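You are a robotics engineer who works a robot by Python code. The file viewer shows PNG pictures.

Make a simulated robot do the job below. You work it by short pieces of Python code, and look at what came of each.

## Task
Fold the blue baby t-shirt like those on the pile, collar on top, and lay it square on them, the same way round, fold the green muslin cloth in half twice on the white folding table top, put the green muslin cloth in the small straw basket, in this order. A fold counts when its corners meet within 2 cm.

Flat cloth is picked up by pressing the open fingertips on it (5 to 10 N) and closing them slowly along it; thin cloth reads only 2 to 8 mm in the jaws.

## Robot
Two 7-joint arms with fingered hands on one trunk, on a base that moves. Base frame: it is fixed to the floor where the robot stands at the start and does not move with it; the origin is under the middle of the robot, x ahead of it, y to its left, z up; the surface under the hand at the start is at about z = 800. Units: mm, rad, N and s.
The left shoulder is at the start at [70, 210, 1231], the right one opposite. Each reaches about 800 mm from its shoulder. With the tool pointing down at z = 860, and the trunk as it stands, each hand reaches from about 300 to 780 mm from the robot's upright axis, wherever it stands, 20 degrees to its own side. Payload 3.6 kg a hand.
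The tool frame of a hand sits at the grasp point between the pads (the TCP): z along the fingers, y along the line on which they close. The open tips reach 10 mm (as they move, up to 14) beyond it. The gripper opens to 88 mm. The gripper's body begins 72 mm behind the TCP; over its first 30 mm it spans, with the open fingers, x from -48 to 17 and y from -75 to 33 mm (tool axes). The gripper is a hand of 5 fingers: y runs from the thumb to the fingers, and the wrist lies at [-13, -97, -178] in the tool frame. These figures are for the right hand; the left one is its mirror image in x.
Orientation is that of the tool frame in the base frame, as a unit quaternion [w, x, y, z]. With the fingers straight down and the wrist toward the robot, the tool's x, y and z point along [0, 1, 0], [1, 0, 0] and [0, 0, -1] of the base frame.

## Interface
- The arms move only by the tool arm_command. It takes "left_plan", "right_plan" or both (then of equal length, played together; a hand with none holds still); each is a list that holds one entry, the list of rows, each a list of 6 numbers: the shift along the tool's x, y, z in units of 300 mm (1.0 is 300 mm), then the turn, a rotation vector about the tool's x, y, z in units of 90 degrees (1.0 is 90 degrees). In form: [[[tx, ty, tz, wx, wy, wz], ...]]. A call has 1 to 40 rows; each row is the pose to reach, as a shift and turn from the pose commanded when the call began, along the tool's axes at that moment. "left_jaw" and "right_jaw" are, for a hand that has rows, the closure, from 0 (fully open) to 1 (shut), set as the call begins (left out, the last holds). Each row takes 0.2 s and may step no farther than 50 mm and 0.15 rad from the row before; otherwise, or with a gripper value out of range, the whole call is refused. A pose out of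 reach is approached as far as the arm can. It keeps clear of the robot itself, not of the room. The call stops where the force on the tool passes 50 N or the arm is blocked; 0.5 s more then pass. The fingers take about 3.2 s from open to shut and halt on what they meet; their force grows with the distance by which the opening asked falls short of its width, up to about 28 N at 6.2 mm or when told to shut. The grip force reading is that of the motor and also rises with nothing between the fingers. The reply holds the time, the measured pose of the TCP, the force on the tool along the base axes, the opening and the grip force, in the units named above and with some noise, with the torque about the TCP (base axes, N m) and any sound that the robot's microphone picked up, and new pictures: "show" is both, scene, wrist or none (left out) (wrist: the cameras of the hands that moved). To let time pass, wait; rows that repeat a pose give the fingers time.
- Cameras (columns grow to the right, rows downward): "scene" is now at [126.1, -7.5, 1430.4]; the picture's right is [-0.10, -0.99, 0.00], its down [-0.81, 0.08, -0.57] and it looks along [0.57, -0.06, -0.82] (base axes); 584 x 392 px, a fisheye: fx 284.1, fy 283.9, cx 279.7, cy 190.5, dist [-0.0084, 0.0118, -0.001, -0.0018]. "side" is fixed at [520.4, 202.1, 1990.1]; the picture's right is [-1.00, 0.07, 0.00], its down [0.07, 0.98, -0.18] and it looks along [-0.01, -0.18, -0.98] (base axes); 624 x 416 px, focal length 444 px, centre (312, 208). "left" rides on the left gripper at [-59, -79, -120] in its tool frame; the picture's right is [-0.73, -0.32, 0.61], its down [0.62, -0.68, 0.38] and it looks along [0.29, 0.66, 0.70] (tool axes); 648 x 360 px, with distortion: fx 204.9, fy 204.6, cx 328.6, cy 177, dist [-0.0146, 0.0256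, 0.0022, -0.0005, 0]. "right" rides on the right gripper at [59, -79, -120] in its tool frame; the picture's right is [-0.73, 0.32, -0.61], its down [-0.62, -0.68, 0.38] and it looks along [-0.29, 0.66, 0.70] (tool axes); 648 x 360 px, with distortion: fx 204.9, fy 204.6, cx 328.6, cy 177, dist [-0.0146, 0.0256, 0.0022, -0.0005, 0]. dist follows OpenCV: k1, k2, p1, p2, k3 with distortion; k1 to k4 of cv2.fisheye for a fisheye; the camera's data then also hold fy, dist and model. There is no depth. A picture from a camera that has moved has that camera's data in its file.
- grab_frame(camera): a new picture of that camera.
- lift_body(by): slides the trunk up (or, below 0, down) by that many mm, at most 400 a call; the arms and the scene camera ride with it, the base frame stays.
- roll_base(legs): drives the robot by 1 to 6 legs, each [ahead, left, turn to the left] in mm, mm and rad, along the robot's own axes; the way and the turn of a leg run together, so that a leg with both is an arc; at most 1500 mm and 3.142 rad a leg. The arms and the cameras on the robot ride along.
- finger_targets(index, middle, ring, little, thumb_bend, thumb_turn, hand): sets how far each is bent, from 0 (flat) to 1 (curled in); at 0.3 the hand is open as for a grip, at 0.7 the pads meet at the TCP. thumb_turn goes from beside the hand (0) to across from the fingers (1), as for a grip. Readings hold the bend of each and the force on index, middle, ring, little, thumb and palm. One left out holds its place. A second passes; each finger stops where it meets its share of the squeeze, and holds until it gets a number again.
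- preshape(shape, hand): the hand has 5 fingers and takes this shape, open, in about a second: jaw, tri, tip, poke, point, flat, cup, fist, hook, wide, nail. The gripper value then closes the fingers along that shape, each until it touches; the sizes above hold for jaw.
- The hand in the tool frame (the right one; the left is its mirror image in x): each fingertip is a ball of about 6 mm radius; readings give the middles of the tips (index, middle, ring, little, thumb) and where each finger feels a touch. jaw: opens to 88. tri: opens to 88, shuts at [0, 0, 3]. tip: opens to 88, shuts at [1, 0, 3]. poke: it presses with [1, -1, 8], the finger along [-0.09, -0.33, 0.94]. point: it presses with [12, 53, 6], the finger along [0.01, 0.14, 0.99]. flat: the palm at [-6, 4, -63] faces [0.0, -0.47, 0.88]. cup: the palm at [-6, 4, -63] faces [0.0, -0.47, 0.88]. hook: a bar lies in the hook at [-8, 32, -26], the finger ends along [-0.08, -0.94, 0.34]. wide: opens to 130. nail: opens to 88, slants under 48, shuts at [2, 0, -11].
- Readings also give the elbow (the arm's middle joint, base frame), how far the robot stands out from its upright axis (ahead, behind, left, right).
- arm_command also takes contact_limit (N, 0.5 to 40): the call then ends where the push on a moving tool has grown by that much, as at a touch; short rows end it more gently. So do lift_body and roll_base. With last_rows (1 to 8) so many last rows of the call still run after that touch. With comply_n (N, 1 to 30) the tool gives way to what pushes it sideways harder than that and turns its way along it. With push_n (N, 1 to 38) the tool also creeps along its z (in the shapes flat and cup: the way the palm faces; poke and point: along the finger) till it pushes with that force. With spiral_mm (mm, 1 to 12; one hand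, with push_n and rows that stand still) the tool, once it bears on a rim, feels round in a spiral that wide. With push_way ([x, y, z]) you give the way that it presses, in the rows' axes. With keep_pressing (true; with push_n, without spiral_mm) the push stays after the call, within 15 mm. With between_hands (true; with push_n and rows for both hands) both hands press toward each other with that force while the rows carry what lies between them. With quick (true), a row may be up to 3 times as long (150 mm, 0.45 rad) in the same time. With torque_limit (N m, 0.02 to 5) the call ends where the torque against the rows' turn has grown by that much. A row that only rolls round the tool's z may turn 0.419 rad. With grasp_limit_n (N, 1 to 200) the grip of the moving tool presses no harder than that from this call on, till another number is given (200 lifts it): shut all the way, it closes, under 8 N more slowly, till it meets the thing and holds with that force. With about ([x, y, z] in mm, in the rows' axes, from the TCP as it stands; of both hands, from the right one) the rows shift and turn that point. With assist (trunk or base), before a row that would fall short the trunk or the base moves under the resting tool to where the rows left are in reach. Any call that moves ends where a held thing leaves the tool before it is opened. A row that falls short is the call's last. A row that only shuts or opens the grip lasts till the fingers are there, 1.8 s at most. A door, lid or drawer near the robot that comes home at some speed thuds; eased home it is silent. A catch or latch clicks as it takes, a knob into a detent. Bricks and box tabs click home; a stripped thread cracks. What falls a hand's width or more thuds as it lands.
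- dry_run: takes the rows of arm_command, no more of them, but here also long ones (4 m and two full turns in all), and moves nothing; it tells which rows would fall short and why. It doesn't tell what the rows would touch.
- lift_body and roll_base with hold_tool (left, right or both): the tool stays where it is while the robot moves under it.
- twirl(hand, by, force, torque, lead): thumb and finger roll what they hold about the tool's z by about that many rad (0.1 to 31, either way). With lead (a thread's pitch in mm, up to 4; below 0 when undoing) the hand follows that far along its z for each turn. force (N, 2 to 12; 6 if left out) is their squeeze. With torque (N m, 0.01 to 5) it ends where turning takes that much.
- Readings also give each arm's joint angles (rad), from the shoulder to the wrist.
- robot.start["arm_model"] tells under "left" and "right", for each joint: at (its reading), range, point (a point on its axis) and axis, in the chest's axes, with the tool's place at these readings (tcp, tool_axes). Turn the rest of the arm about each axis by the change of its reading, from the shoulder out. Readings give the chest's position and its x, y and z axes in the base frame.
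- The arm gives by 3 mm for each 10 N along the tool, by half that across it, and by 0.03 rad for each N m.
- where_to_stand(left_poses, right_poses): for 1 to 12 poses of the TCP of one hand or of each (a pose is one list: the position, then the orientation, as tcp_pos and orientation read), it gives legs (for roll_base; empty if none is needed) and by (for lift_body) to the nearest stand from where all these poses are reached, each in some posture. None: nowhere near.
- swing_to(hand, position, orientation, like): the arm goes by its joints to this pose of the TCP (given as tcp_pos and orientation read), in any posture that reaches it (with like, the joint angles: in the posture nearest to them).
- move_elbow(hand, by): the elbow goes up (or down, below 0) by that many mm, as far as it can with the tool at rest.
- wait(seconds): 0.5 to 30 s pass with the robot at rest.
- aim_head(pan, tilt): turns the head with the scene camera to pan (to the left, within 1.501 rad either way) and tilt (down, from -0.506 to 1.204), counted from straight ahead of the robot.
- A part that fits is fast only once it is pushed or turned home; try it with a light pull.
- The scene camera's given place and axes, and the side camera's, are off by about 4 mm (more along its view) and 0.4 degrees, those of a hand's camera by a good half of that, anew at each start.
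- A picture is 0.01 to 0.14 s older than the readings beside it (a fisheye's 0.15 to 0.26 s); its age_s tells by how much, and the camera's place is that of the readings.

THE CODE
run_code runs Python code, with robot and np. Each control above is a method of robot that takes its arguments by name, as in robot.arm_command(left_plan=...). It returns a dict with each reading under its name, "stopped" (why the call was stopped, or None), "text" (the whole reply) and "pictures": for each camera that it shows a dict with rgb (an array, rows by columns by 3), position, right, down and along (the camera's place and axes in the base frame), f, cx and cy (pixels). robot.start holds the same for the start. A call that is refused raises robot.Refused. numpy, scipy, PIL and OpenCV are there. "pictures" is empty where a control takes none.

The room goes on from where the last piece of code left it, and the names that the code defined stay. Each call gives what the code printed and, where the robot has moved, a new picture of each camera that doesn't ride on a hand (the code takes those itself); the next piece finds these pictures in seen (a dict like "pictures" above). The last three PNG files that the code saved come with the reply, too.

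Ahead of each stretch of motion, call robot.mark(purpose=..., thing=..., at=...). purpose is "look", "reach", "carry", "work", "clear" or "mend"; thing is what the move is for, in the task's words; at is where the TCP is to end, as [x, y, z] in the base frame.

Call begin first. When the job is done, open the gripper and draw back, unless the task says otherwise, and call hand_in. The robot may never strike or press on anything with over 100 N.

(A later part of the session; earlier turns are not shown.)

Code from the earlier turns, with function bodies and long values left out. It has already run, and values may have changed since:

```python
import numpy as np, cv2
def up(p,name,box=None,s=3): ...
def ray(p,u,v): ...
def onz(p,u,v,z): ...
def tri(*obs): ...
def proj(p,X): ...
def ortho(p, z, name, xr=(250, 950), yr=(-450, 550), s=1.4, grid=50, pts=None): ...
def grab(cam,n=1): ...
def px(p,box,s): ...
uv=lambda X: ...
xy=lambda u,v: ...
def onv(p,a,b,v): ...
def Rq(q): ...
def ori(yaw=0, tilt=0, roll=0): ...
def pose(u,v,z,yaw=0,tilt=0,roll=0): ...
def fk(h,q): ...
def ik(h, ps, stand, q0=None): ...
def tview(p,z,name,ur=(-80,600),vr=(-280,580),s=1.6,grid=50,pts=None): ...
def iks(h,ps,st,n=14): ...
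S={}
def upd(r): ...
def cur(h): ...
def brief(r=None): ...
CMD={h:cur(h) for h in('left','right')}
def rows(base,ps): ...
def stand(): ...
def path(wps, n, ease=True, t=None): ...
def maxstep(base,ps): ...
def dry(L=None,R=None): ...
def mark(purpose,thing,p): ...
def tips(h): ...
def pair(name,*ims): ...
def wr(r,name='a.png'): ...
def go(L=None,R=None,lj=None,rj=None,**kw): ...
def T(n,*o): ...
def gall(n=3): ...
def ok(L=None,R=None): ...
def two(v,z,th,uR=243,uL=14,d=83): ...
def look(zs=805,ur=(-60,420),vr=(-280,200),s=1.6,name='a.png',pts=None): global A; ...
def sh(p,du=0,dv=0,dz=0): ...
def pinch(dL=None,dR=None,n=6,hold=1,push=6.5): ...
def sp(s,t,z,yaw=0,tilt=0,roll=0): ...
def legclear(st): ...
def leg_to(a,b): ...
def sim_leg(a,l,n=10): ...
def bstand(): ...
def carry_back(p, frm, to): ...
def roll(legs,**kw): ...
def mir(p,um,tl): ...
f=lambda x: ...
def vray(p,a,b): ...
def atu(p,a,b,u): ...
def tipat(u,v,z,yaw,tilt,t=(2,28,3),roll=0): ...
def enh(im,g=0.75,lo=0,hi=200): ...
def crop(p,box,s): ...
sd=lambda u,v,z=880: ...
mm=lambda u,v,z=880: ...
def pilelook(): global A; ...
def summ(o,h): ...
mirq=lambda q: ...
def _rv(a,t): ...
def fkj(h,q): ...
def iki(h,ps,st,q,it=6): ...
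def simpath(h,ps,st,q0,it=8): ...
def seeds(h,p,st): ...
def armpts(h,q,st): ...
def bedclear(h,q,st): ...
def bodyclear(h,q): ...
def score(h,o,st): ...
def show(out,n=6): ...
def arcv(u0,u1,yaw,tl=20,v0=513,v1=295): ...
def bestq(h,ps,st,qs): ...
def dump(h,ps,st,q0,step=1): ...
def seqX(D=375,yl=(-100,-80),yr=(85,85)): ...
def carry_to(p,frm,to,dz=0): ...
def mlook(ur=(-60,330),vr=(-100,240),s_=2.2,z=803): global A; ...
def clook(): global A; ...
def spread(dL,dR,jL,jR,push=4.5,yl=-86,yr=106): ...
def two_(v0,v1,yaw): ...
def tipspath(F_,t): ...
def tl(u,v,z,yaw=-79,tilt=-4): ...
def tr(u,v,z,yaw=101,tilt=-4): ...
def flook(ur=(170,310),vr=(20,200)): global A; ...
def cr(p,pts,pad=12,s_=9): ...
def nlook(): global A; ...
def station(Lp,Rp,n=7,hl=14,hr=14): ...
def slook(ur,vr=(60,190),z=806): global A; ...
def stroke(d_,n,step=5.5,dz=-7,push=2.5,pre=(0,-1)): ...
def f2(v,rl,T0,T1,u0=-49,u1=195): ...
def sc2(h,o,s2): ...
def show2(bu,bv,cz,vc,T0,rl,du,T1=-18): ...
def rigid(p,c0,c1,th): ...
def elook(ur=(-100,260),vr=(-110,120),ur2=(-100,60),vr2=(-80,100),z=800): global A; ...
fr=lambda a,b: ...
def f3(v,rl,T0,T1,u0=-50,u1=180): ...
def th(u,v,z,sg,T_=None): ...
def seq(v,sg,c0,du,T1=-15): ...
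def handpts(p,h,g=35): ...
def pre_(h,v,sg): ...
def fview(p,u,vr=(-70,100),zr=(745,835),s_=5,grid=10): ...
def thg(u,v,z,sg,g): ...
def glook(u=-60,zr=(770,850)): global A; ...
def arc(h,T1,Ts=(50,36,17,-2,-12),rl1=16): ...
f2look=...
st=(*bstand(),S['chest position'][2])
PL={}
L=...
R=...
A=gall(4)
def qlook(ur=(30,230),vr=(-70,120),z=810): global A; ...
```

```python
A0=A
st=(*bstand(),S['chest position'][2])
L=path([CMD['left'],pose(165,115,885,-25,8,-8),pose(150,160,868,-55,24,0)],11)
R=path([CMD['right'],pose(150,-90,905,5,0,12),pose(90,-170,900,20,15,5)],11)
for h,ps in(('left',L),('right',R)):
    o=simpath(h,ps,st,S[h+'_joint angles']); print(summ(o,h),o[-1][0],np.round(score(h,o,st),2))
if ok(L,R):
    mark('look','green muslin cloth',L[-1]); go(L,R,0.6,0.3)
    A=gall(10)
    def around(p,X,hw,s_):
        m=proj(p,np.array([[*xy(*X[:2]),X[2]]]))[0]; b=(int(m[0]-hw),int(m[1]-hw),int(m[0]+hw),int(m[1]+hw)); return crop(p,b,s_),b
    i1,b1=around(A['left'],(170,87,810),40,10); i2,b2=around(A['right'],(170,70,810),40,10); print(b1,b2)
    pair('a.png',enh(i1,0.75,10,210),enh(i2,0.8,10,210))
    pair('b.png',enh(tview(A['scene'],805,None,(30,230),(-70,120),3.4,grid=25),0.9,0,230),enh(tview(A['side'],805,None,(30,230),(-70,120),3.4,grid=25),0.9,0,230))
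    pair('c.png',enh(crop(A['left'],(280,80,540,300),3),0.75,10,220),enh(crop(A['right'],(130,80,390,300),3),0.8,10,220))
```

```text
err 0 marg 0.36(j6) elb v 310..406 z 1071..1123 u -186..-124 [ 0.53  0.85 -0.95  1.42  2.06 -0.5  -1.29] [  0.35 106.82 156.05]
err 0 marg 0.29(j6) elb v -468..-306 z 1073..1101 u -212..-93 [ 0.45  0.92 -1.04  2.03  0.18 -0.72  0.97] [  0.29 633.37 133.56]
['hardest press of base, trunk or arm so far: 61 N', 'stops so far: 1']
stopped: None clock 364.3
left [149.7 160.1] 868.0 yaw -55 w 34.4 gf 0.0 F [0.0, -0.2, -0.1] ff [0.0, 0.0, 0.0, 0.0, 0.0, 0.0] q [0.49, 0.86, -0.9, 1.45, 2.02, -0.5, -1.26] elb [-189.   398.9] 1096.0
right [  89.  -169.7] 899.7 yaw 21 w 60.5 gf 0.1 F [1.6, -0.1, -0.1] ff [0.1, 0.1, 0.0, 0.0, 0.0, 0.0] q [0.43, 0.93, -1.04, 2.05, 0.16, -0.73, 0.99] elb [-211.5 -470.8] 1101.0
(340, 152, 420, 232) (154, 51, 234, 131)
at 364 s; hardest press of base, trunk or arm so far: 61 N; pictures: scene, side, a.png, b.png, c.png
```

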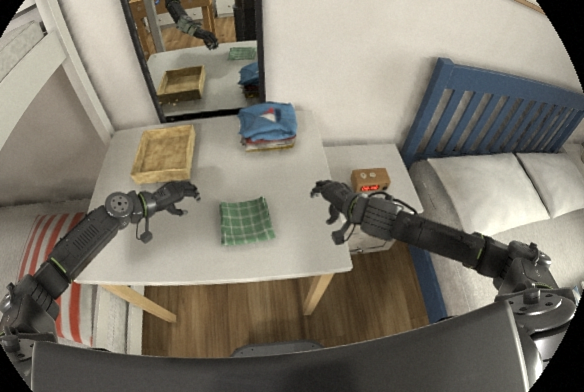

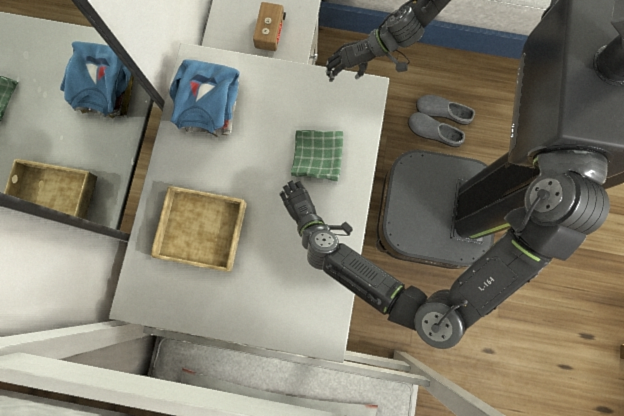

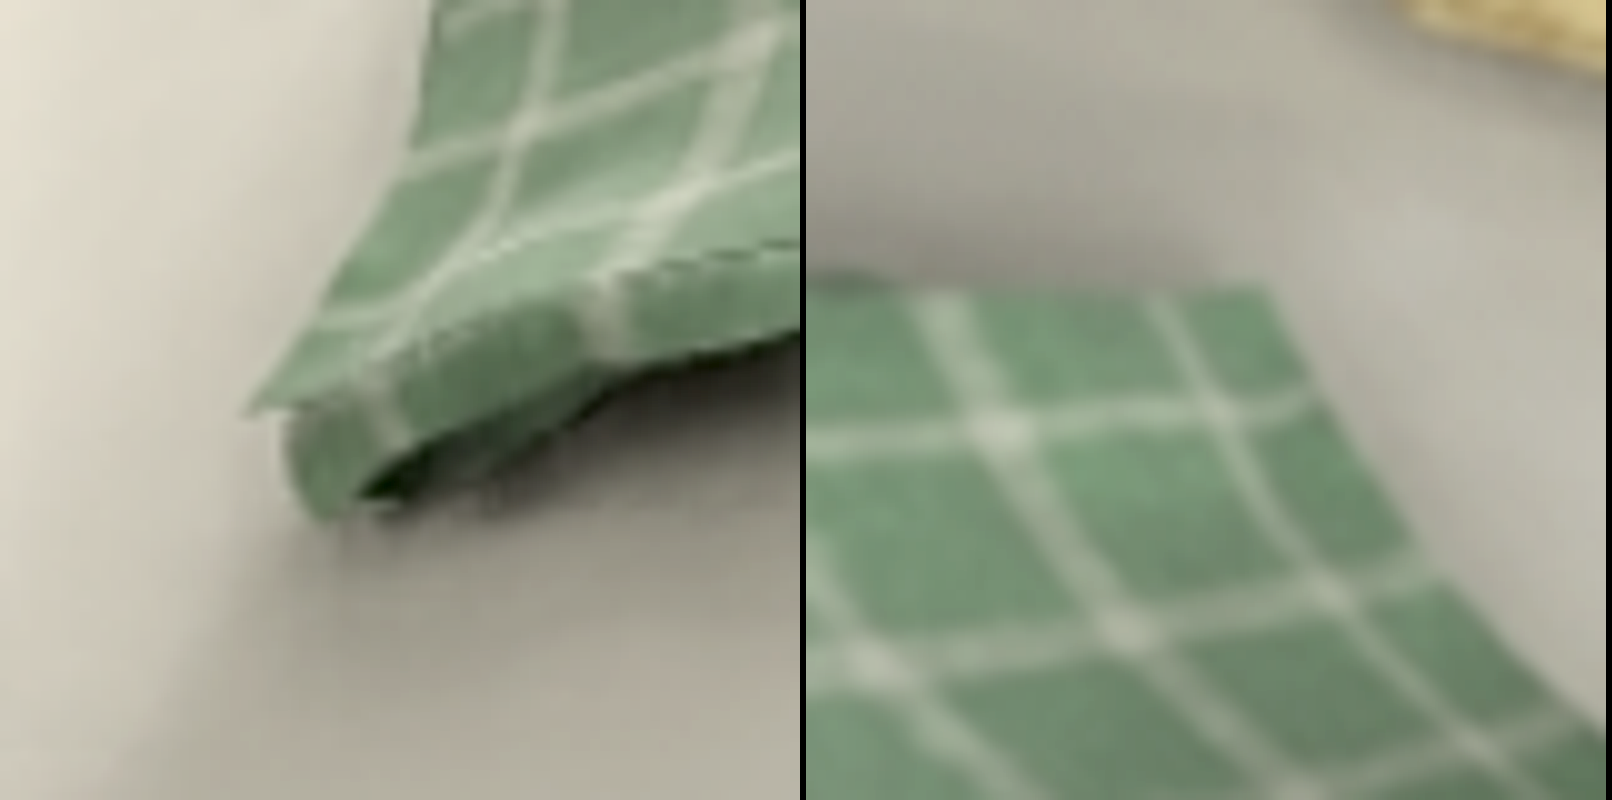

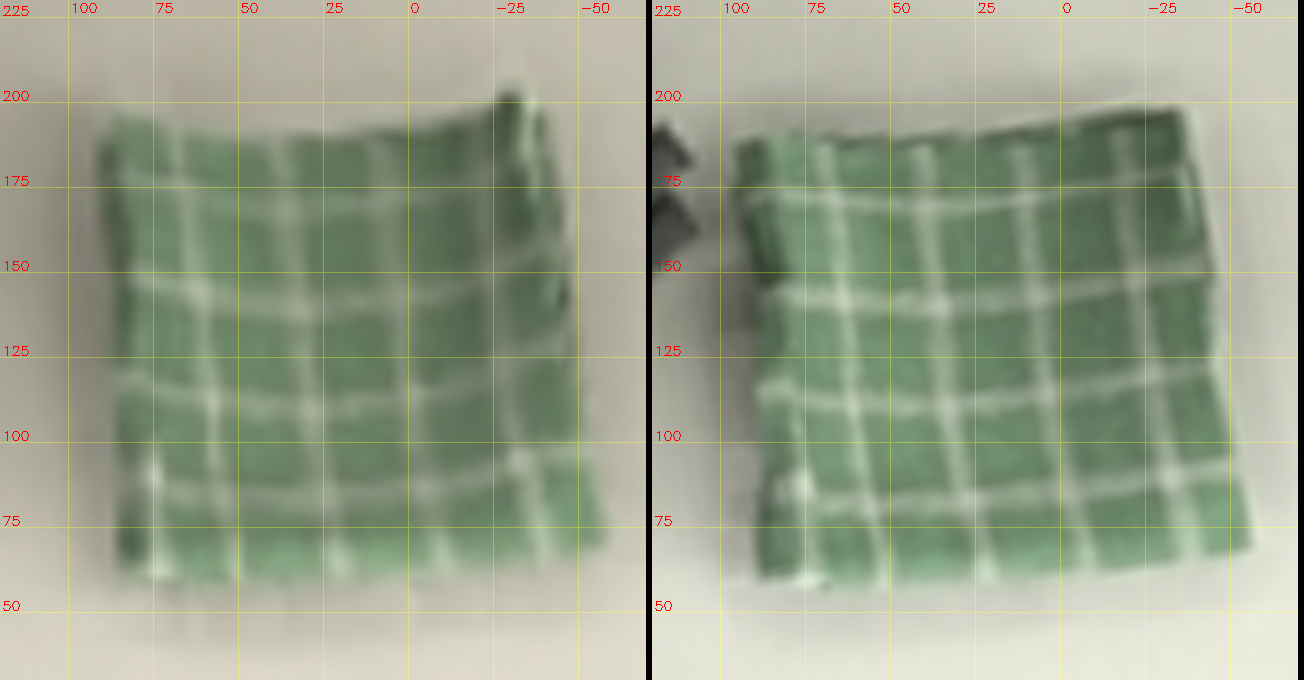

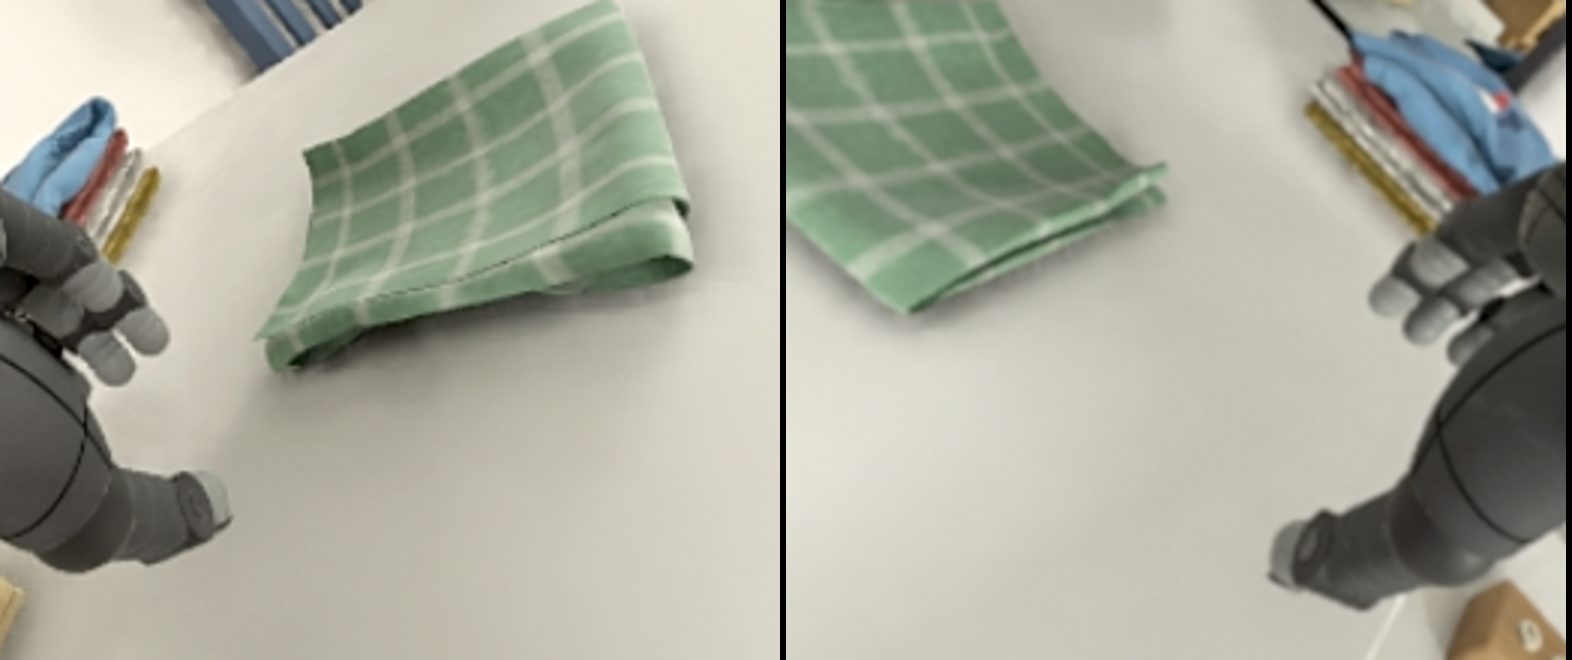

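```python
fl=px(A['left'],b1,10); fr0=px(A['right'],b2,10); fr=lambda a,b:fr0(a-806,b)
f0=px(A0['right'],(168,110,428,360),3)
X=T('top',fl(243,413),fr(1268,285),f0(855-786,198))
T('top LR',fl(243,413),fr(1268,285))
for z in (801,805,810): print(z,'inner near',uv(onz(*fl(322,523),z)),'lower far',uv(onz(*fl(362,508),z)),uv(onz(*fl(400,503),z)))
pair('a.png',enh(crop(A['left'],(358,180,408,215),22),0.5,5,170))
gl=px(A['left'],(280,80,540,300),3); gr=px(A['right'],(130,80,390,300),3)
T('fold corner top',gl(303,152),gr(1166-786,163))
for z in(801,806): print(uv(onz(*gr(1164-786,200),z)))
T('spine right',gl(607,2),gr(905-786,312))
```

```text
top [188.7  88.7] 816.4 [0.8, 0.9, 0.5]
top LR [188.4  89. ] 816.6 [0.8, 0.8]
801 inner near [188.1  93.6] lower far [182.5  92.4] [176.9  92.8]
805 inner near [183.8  97.2] lower far [178.3  96.1] [172.9  96.4]
810 inner near [178.5 101.7] lower far [173.2 100.7] [167.9 101. ]
fold corner top [193.1 -28. ] 822.4 [0.7, 0.7]
[198.1 -34. ]
[192.3 -37.2]
spine right [ 68.  -54.4] 808.1 [1.0, 1.0]
at 364 s; hardest press of base, trunk or arm so far: 61 N; pictures: a.png
```

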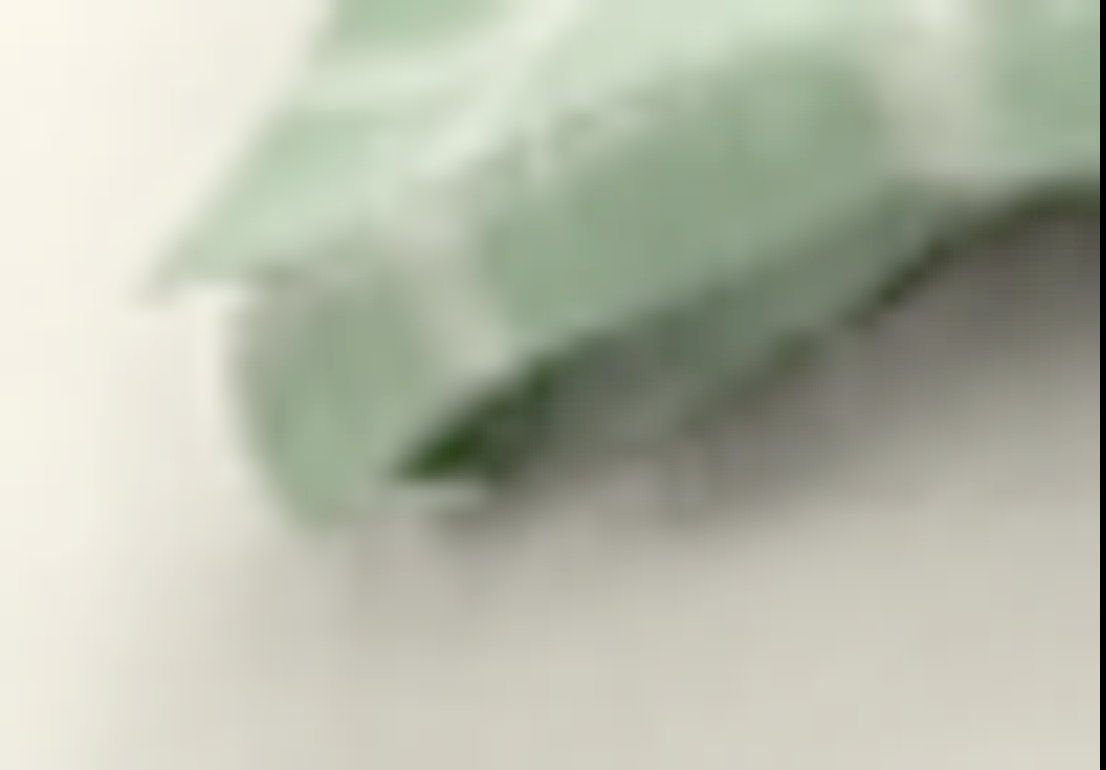

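```python
pair('a.png',enh(tview(A['side'],848,None,(270,530),(160,410),3,grid=10),0.9,0,230),enh(tview(A['scene'],848,None,(270,530),(160,410),3,grid=10),0.9,0,230))
st=(*bstand(),S['chest position'][2]); qL=S['left_joint angles']; qR=S['right_joint angles']; print(st)
for yw in (4,-6):
    app=path([CMD['left'],pose(95,90,872,-25,12),pose(66,24,845,yw,2),pose(66,22,811,yw,2)],14)
    lift=path([app[-1],pose(85,26,870,yw,8),pose(135,45,945,yw,15),pose(170,90,985,yw-8,20)],10)
    o=simpath('left',app+lift,st,qL); print(yw,summ(o,'left'),np.round(score('left',o,st),2),o[13][0],o[-1][0])
    for bu,bv in((-230,40),(-230,80),(-200,60),(-260,60),(-200,100),(-170,80)):
        s3=(bu,bv,0,st[3]); c0=carry_to(lift[-1],st[:3],s3[:3])
        ps=path([c0,pose(465,284,985,0,20),pose(468,284,925,0,18),pose(420,284,885,0,8),pose(362,284,825,0,-6),pose(364,284,880,0,0),pose(330,270,960,0,15)],24,ease=False)
        o2=simpath('left',ps,s3,o[-1][0]); Q=np.array([x[0] for x in o2]); print('  ',(bu,bv),round(sc2('left',o2,s3),2),summ(o2,'left'),'q4',Q[:,3].min().round(2),'bed',round(score('left',o2,s3)[1]),legclear(np.array(s3[:3])))
```

```text
(np.float64(-379.9), np.float64(-27.4), np.float64(-0.08975038610950706), 1279.0)
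4 err 0 marg 0.06(j6) elb v 229..417 z 983..1132 u -245..-176 [ 0.06 92.43 88.58] [ 0.15  0.23 -0.79  1.73 -0.26 -1.25  0.94] [ 0.33  0.38 -0.55  1.99 -0.03 -1.21  0.63]
   (-230, 40) 0.27 err 0 marg 0.27(j6) elb v 354..416 z 1023..1074 u -61..34 q4 1.15 bed 138 [42, 226]
   (-230, 80) 0.25 err 0 marg 0.25(j6) elb v 372..429 z 1022..1069 u -50..40 q4 1.16 bed 136 [73, 189]
   (-200, 60) 0.25 err 0 marg 0.25(j6) elb v 379..433 z 1022..1058 u -49..44 q4 1.33 bed 132 [39, 198]
   (-260, 60) 0.27 err 0 marg 0.27(j6) elb v 344..413 z 1024..1088 u -63..35 q4 0.93 bed 141 [77, 219]
   (-200, 100) 0.19 err 0 marg 0.19(j6) elb v 396..444 z 1019..1053 u -37..52 q4 1.34 bed 127 [74, 160]
   (-170, 80) 0.19 err 0 marg 0.19(j6) elb v 400..447 z 1021..1045 u -36..55 q4 1.5 bed 129 [44, 171]
-6 err 0 marg 0.15(j6) elb v 257..417 z 990..1133 u -237..-176 [  0.15  91.81 104.42] [ 0.18  0.31 -0.82  1.76 -0.13 -1.16  0.82] [ 0.4   0.55 -0.64  1.98  0.19 -1.07  0.6 ]
   (-230, 40) 0.34 err 0 marg 0.34(j6) elb v 365..435 z 1048..1084 u -54..37 q4 1.15 bed 112 [42, 226]
   (-230, 80) 0.26 err 0 marg 0.26(j6) elb v 383..448 z 1043..1078 u -43..43 q4 1.16 bed 113 [73, 189]
   (-200, 60) 0.27 err 0 marg 0.27(j6) elb v 392..452 z 1043..1070 u -41..47 q4 1.33 bed 106 [39, 198]
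   (-260, 60) 0.33 err 0 marg 0.33(j6) elb v 353..430 z 1048..1096 u -57..37 q4 0.93 bed 118 [77, 219]
   (-200, 100) 0.19 err 0 marg 0.19(j6) elb v 409..464 z 1034..1063 u -28..56 q4 1.34 bed 107 [74, 160]
   (-170, 80) 0.2 err 0 marg 0.20(j6) elb v 415..468 z 1032..1058 u -26..60 q4 1.5 bed 102 [44, 171]
at 364 s; hardest press of base, trunk or arm so far: 61 N; pictures: a.png
```

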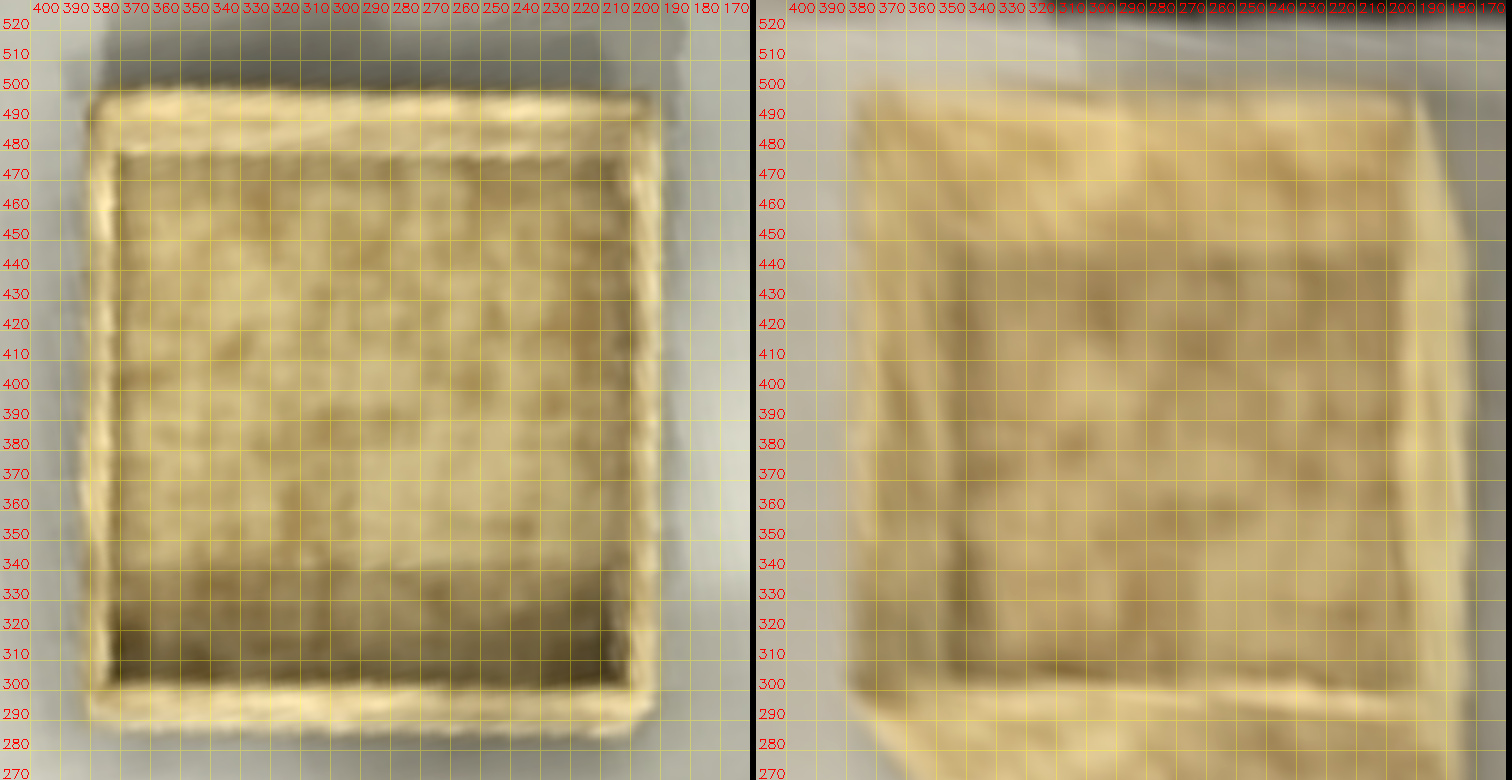

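```python
L=path([CMD['left'],pose(95,85,872,-22,16),pose(64,22,840,3,8)],12)
R=path([CMD['right'],pose(0,-235,915,22,22,0)],12)
for h,ps in(('left',L),('right',R)):
    o=simpath(h,ps,st,S[h+'_joint angles']); print(summ(o,h),o[-1][0],np.round(score(h,o,st),2))
if ok(L,R):
    mark('reach','green muslin cloth',L[-1]); go(L,R,0.74,0.3)
    print(tips('left'))
    A1=A; A=gall(8)
    pair('a.png',enh(crop(A['left'],(250,60,520,330),3),0.75,10,220),enh(crop(A['right'],(100,0,330,200),4),0.8,10,220))
    pair('c.png',enh(tview(A['left'],808,None,(30,130),(-70,110),4,grid=10),0.8,10,220),enh(tview(A1['left'],808,None,(30,130),(-70,110),4,grid=10),0.85,10,220))
```

```text
err 0 marg 0.23(j6) elb v 208..414 z 973..1121 u -286..-186 [ 0.01  0.14 -0.65  1.85 -0.42 -1.18  0.78] [ 0.23 98.12 84.27]
err 0 marg 0.22(j4) elb v -522..-471 z 1103..1161 u -298..-216 [-0.03  1.25 -0.83  2.29 -0.39 -0.6   1.38] [  0.22 729.8  128.66]
['hardest press of base, trunk or arm so far: 61 N', 'stops so far: 1']
stopped: None clock 368.2
left [64.2 21.9] 840.8 yaw 3 w 22.9 gf 0.0 F [0.2, 0.6, -0.8] ff [0.1, 0.0, 0.0, 0.1, 0.0, 0.1] q [0.03, 0.2, -0.7, 1.87, -0.4, -1.22, 0.85] elb [-275.6  222.5] 975.0
right [  -0.3 -234.9] 915.1 yaw 22 w 60.5 gf 0.1 F [0.9, 0.2, 0.2] ff [0.1, 0.1, 0.1, 0.0, 0.1, 0.1] q [-0.03, 1.26, -0.85, 2.31, -0.42, -0.62, 1.41] elb [-293.9 -524.5] 1163.0
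[[ 82.   17.6 840.1]
 [ 80.6  31.5 839.4]
 [ 81.2  45.9 843.3]
 [ 80.7  58.2 852.7]
 [ 46.8  21.1 836.8]]
at 368 s; hardest press of base, trunk or arm so far: 61 N; pictures: scene, side, a.png, c.png
```

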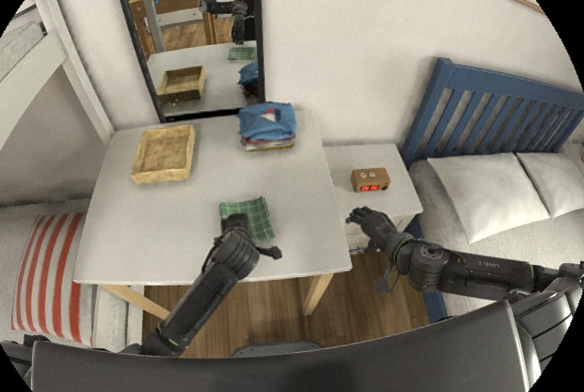

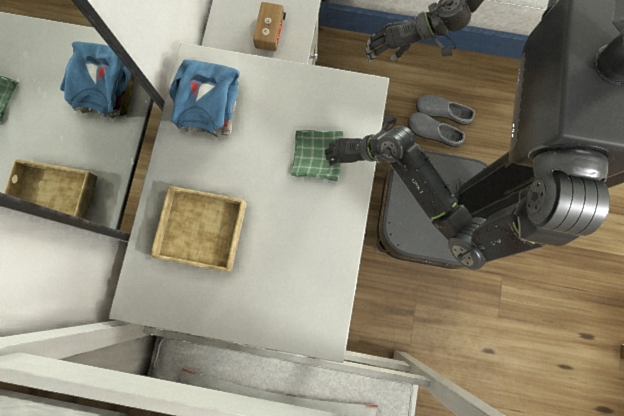

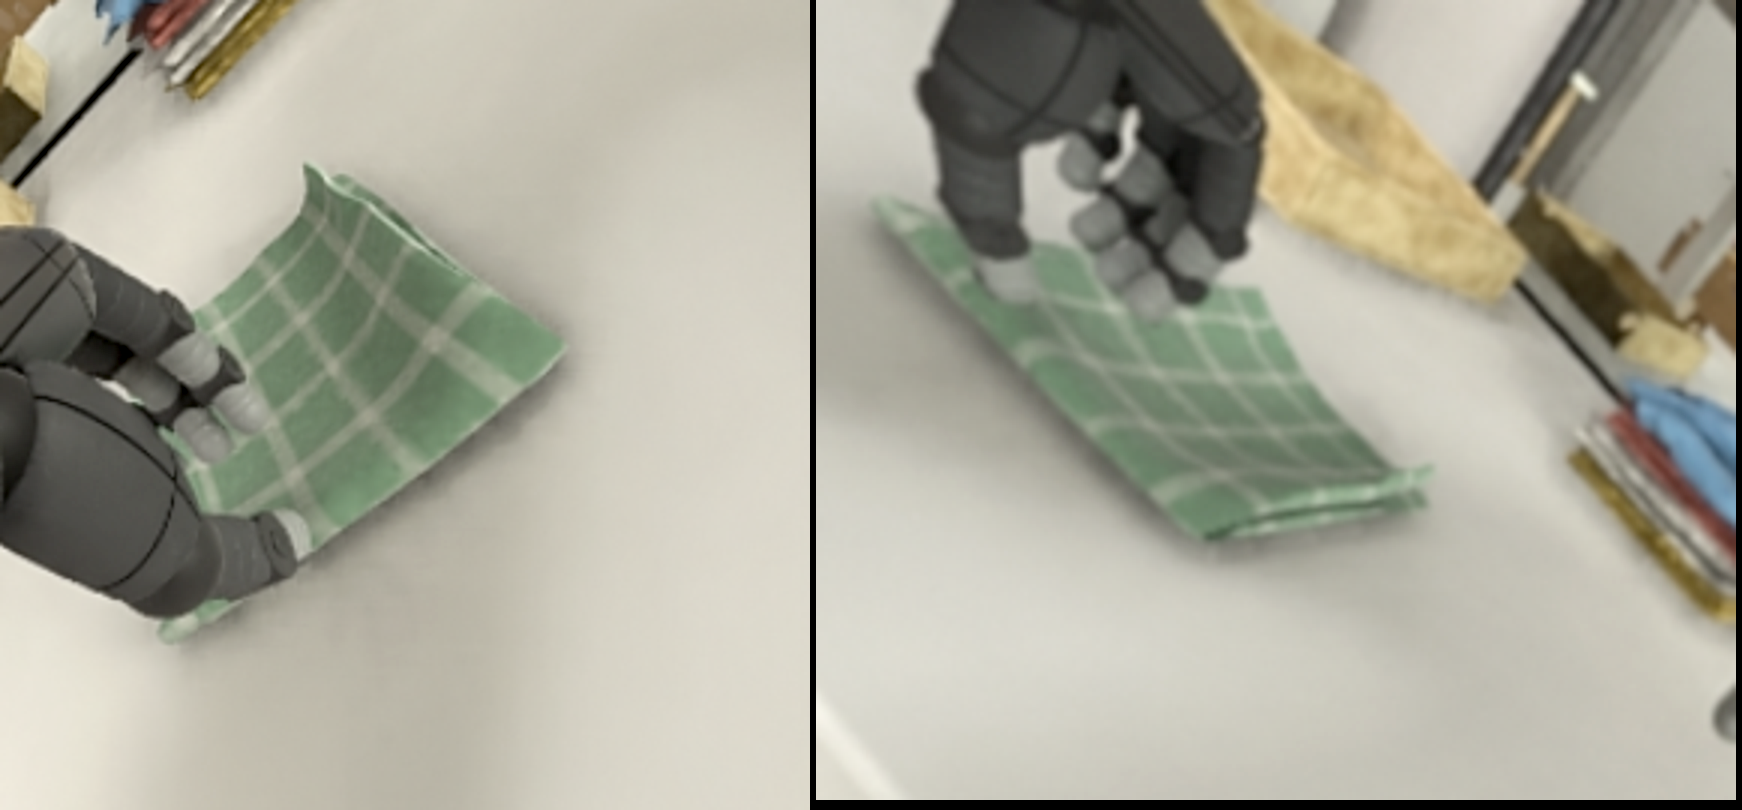

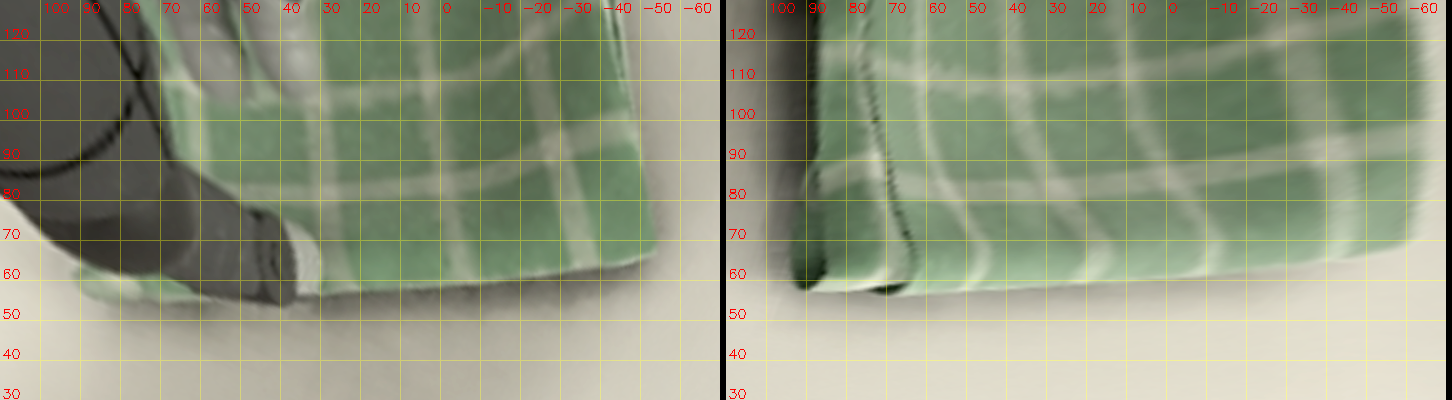

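```python
L=path([CMD['left'],pose(67,22,825,4,4),pose(67,22,813,4,2)],5)
go(L,None,0.71,None)
go([CMD['left']]*3,None,0.71,None,push_n=5.5)
print(tips('left'))
A=gall(5)
pair('a.png',enh(crop(A['left'],(250,80,500,320),3),0.75,10,220),enh(crop(A['right'],(100,0,300,180),4),0.8,10,220))
```

```text
['hardest press of base, trunk or arm so far: 61 N', 'stops so far: 1']
stopped: None clock 369.7
left [66.6 22.4] 813.7 yaw 4 w 25.6 gf 0.0 F [0.3, 0.2, -0.5] ff [0.0, 0.0, 0.0, 0.0, 0.0, 0.0] q [0.07, 0.17, -0.68, 1.77, -0.31, -1.23, 0.83] elb [-265.2  213.8] 975.0
right [  -0.3 -234.8] 915.0 yaw 22 w 60.5 gf 0.1 F [0.8, -0.1, 0.0] ff [0.0, 0.0, 0.0, 0.1, 0.0, 0.0] q [-0.03, 1.26, -0.85, 2.31, -0.42, -0.62, 1.41] elb [-293.9 -524.5] 1163.0
['hardest press of base, trunk or arm so far: 61 N', 'stops so far: 1']
stopped: None clock 370.7
left [67.6 22.4] 810.6 yaw 4 w 26.4 gf 0.1 F [-0.2, 0.9, 7.0] ff [0.0, 0.0, 0.0, 0.0, 5.2, 0.0] q [0.07, 0.16, -0.68, 1.75, -0.32, -1.21, 0.83] elb [-264.2  214. ] 975.0
right [  -0.8 -234.9] 915.1 yaw 22 w 60.5 gf 0.1 F [1.0, 0.2, 0.0] ff [0.0, 0.0, 0.1, 0.0, 0.0, 0.1] q [-0.03, 1.26, -0.85, 2.31, -0.42, -0.62, 1.41] elb [-293.9 -524.5] 1163.0
[[ 87.1  18.3 808.1]
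 [ 84.5  32.  807.9]
 [ 85.5  46.2 810.9]
 [ 85.8  60.5 822. ]
 [ 48.3  21.  807.3]]
at 371 s; hardest press of base, trunk or arm so far: 61 N; pictures: scene, side, a.png
```

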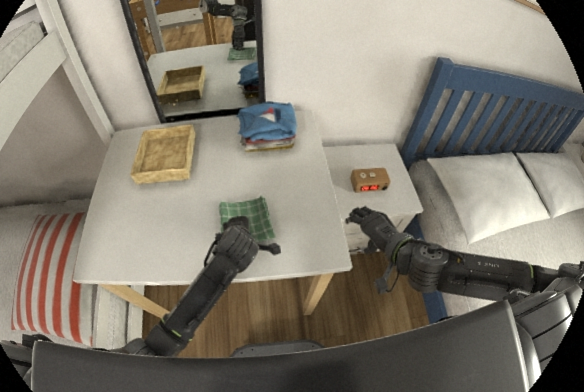

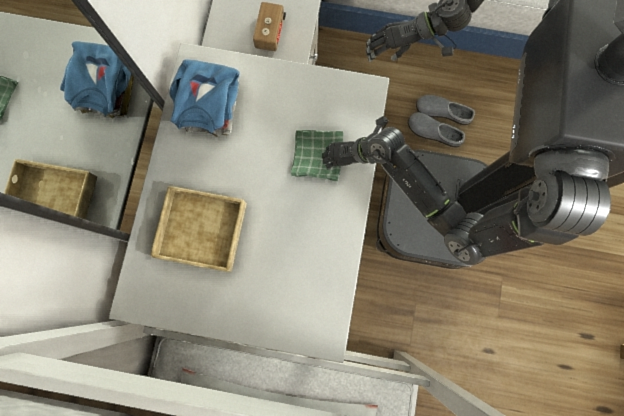

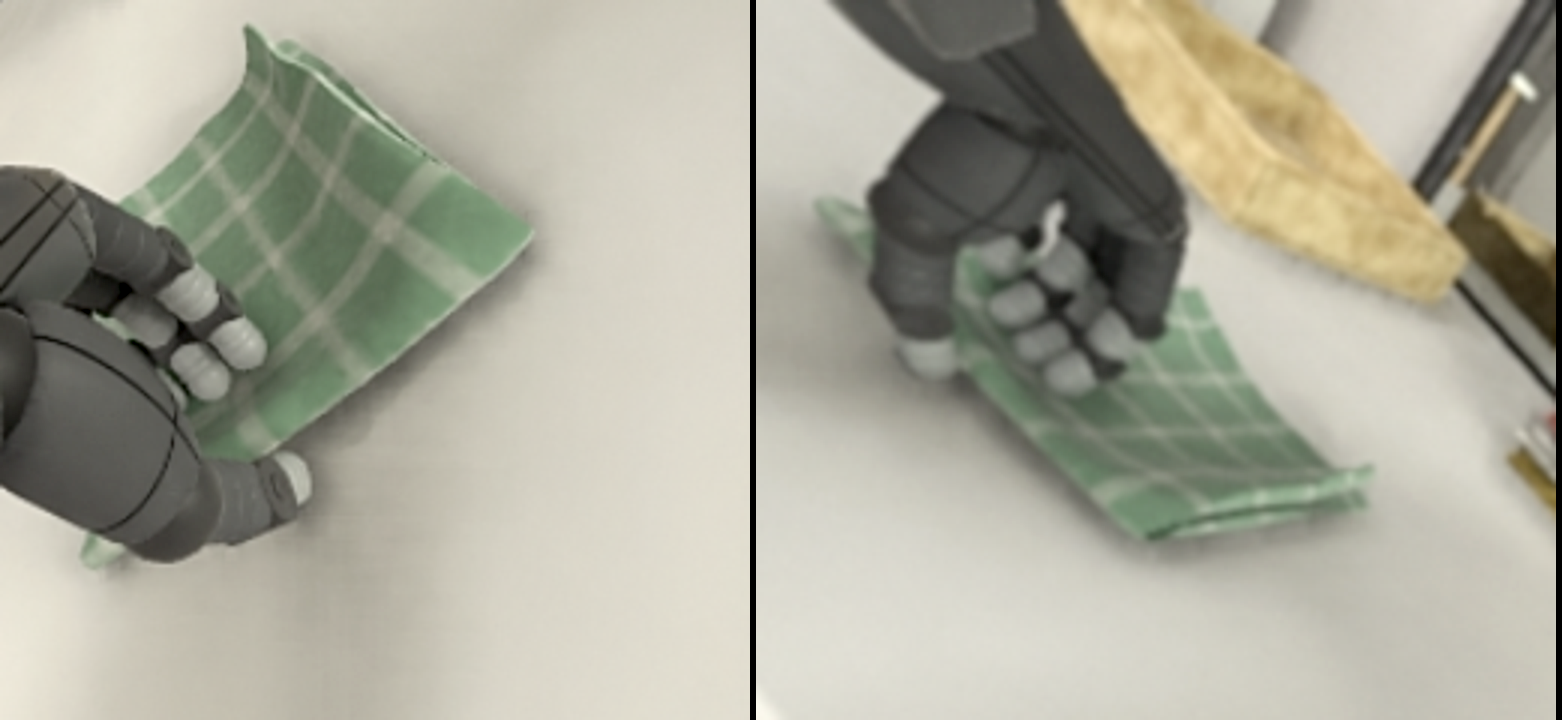

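```python
p0=CMD['left']
L=[(sh(p0,7*min(1,(i+1)/5),0.5*min(1,(i+1)/5))[0],ori(4,0.7 if i==0 else 0)) for i in range(7)]
mark('reach','green muslin cloth',L[-1]); r=go(L,None,1,None,push_n=6,grasp_limit_n=10)
print(tips('left'))
A=gall(5)
pair('a.png',enh(crop(A['left'],(250,80,500,320),3),0.75,10,220),enh(crop(A['right'],(100,0,300,180),4),0.8,10,220))
pair('b.png',enh(tview(A['scene'],805,None,(30,230),(-70,120),3.4,grid=25),0.9,0,230),enh(tview(A['side'],805,None,(30,230),(-70,120),3.4,grid=25),0.9,0,230))
```

```text
['hardest press of base, trunk or arm so far: 61 N', 'stops so far: 1']
stopped: None clock 372.8
left [74.6 21.9] 811.5 yaw 4 w 0.0 gf 10.4 F [-0.1, 0.8, 7.1] ff [0.0, 0.0, 0.1, 0.1, 0.0, 0.1] q [0.11, 0.15, -0.66, 1.72, -0.27, -1.25, 0.79] elb [-252.5  208.7] 977.0
right [  -0.6 -234.9] 915.1 yaw 22 w 60.5 gf 0.0 F [1.0, -0.1, 0.1] ff [0.0, 0.0, 0.1, 0.0, 0.0, 0.1] q [-0.03, 1.26, -0.85, 2.31, -0.42, -0.62, 1.41] elb [-293.9 -524.5] 1163.0
[[ 77.6  16.9 807.2]
 [ 76.5  32.1 807.9]
 [ 70.8  44.8 811.4]
 [ 72.   57.3 822.9]
 [ 65.5  21.2 807.3]]
at 373 s; hardest press of base, trunk or arm so far: 61 N; pictures: scene, side, a.png, b.png
```

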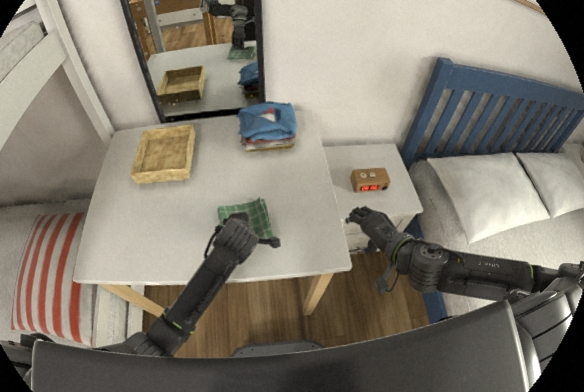

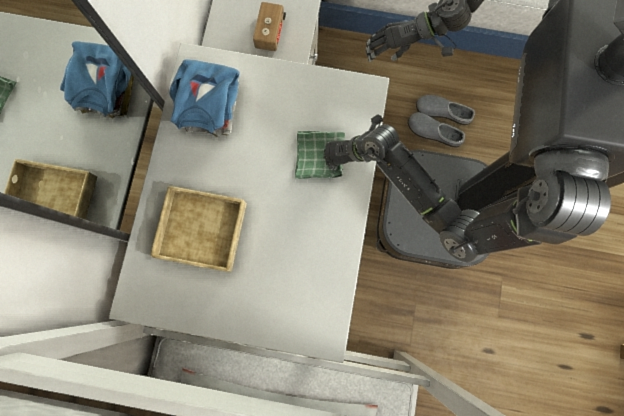

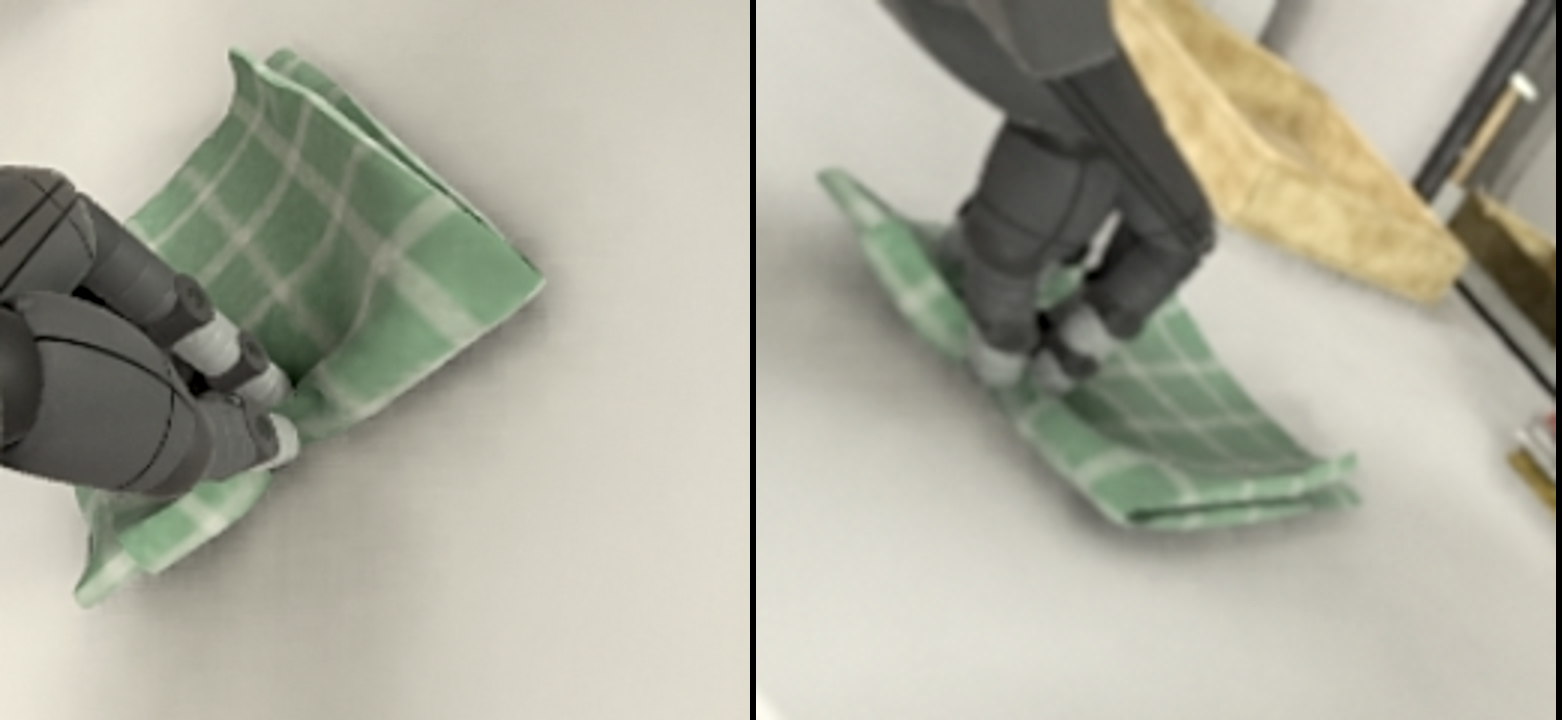

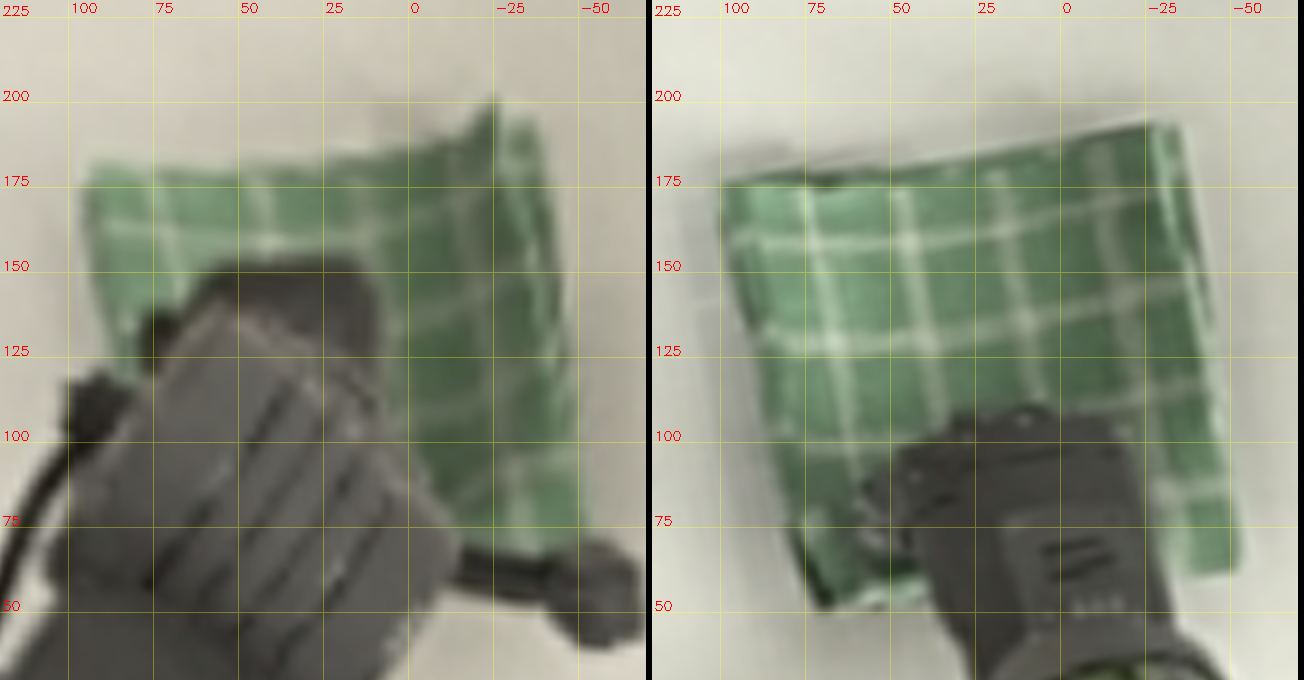

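```python
L=path([CMD['left'],pose(77,22,822,4,4),pose(84,23,842,4,10)],6)
mark('carry','green muslin cloth',L[-1]); r=go(L,None,1,None)
print(tips('left'))
A=gall(5)
pair('a.png',enh(crop(A['left'],(250,80,500,320),3),0.75,10,220),enh(crop(A['right'],(100,0,300,180),4),0.8,10,220))
```

```text
left off the last row by 3.3
['hardest press of base, trunk or arm so far: 61 N', 'stops so far: 1']
stopped: None clock 374.8
left [83.5 23.9] 838.9 yaw 4 w 0.0 gf 9.6 F [0.0, 0.3, -0.3] ff [0.1, 0.1, 0.0, 0.0, 0.1, 0.0] q [0.06, 0.17, -0.68, 1.82, -0.42, -1.17, 0.86] elb [-267.8  216.2] 975.0
right [  -0.4 -234.9] 915.0 yaw 22 w 60.5 gf 0.2 F [1.5, 0.3, -0.1] ff [0.1, 0.1, 0.0, 0.0, 0.0, 0.1] q [-0.03, 1.26, -0.85, 2.31, -0.42, -0.62, 1.41] elb [-293.9 -524.5] 1163.0
[[ 87.9  16.9 835. ]
 [ 86.1  32.9 835.2]
 [ 79.5  46.8 838.1]
 [ 78.6  59.3 849.6]
 [ 77.8  24.  833.4]]
at 375 s; hardest press of base, trunk or arm so far: 61 N; pictures: scene, side, a.png
```

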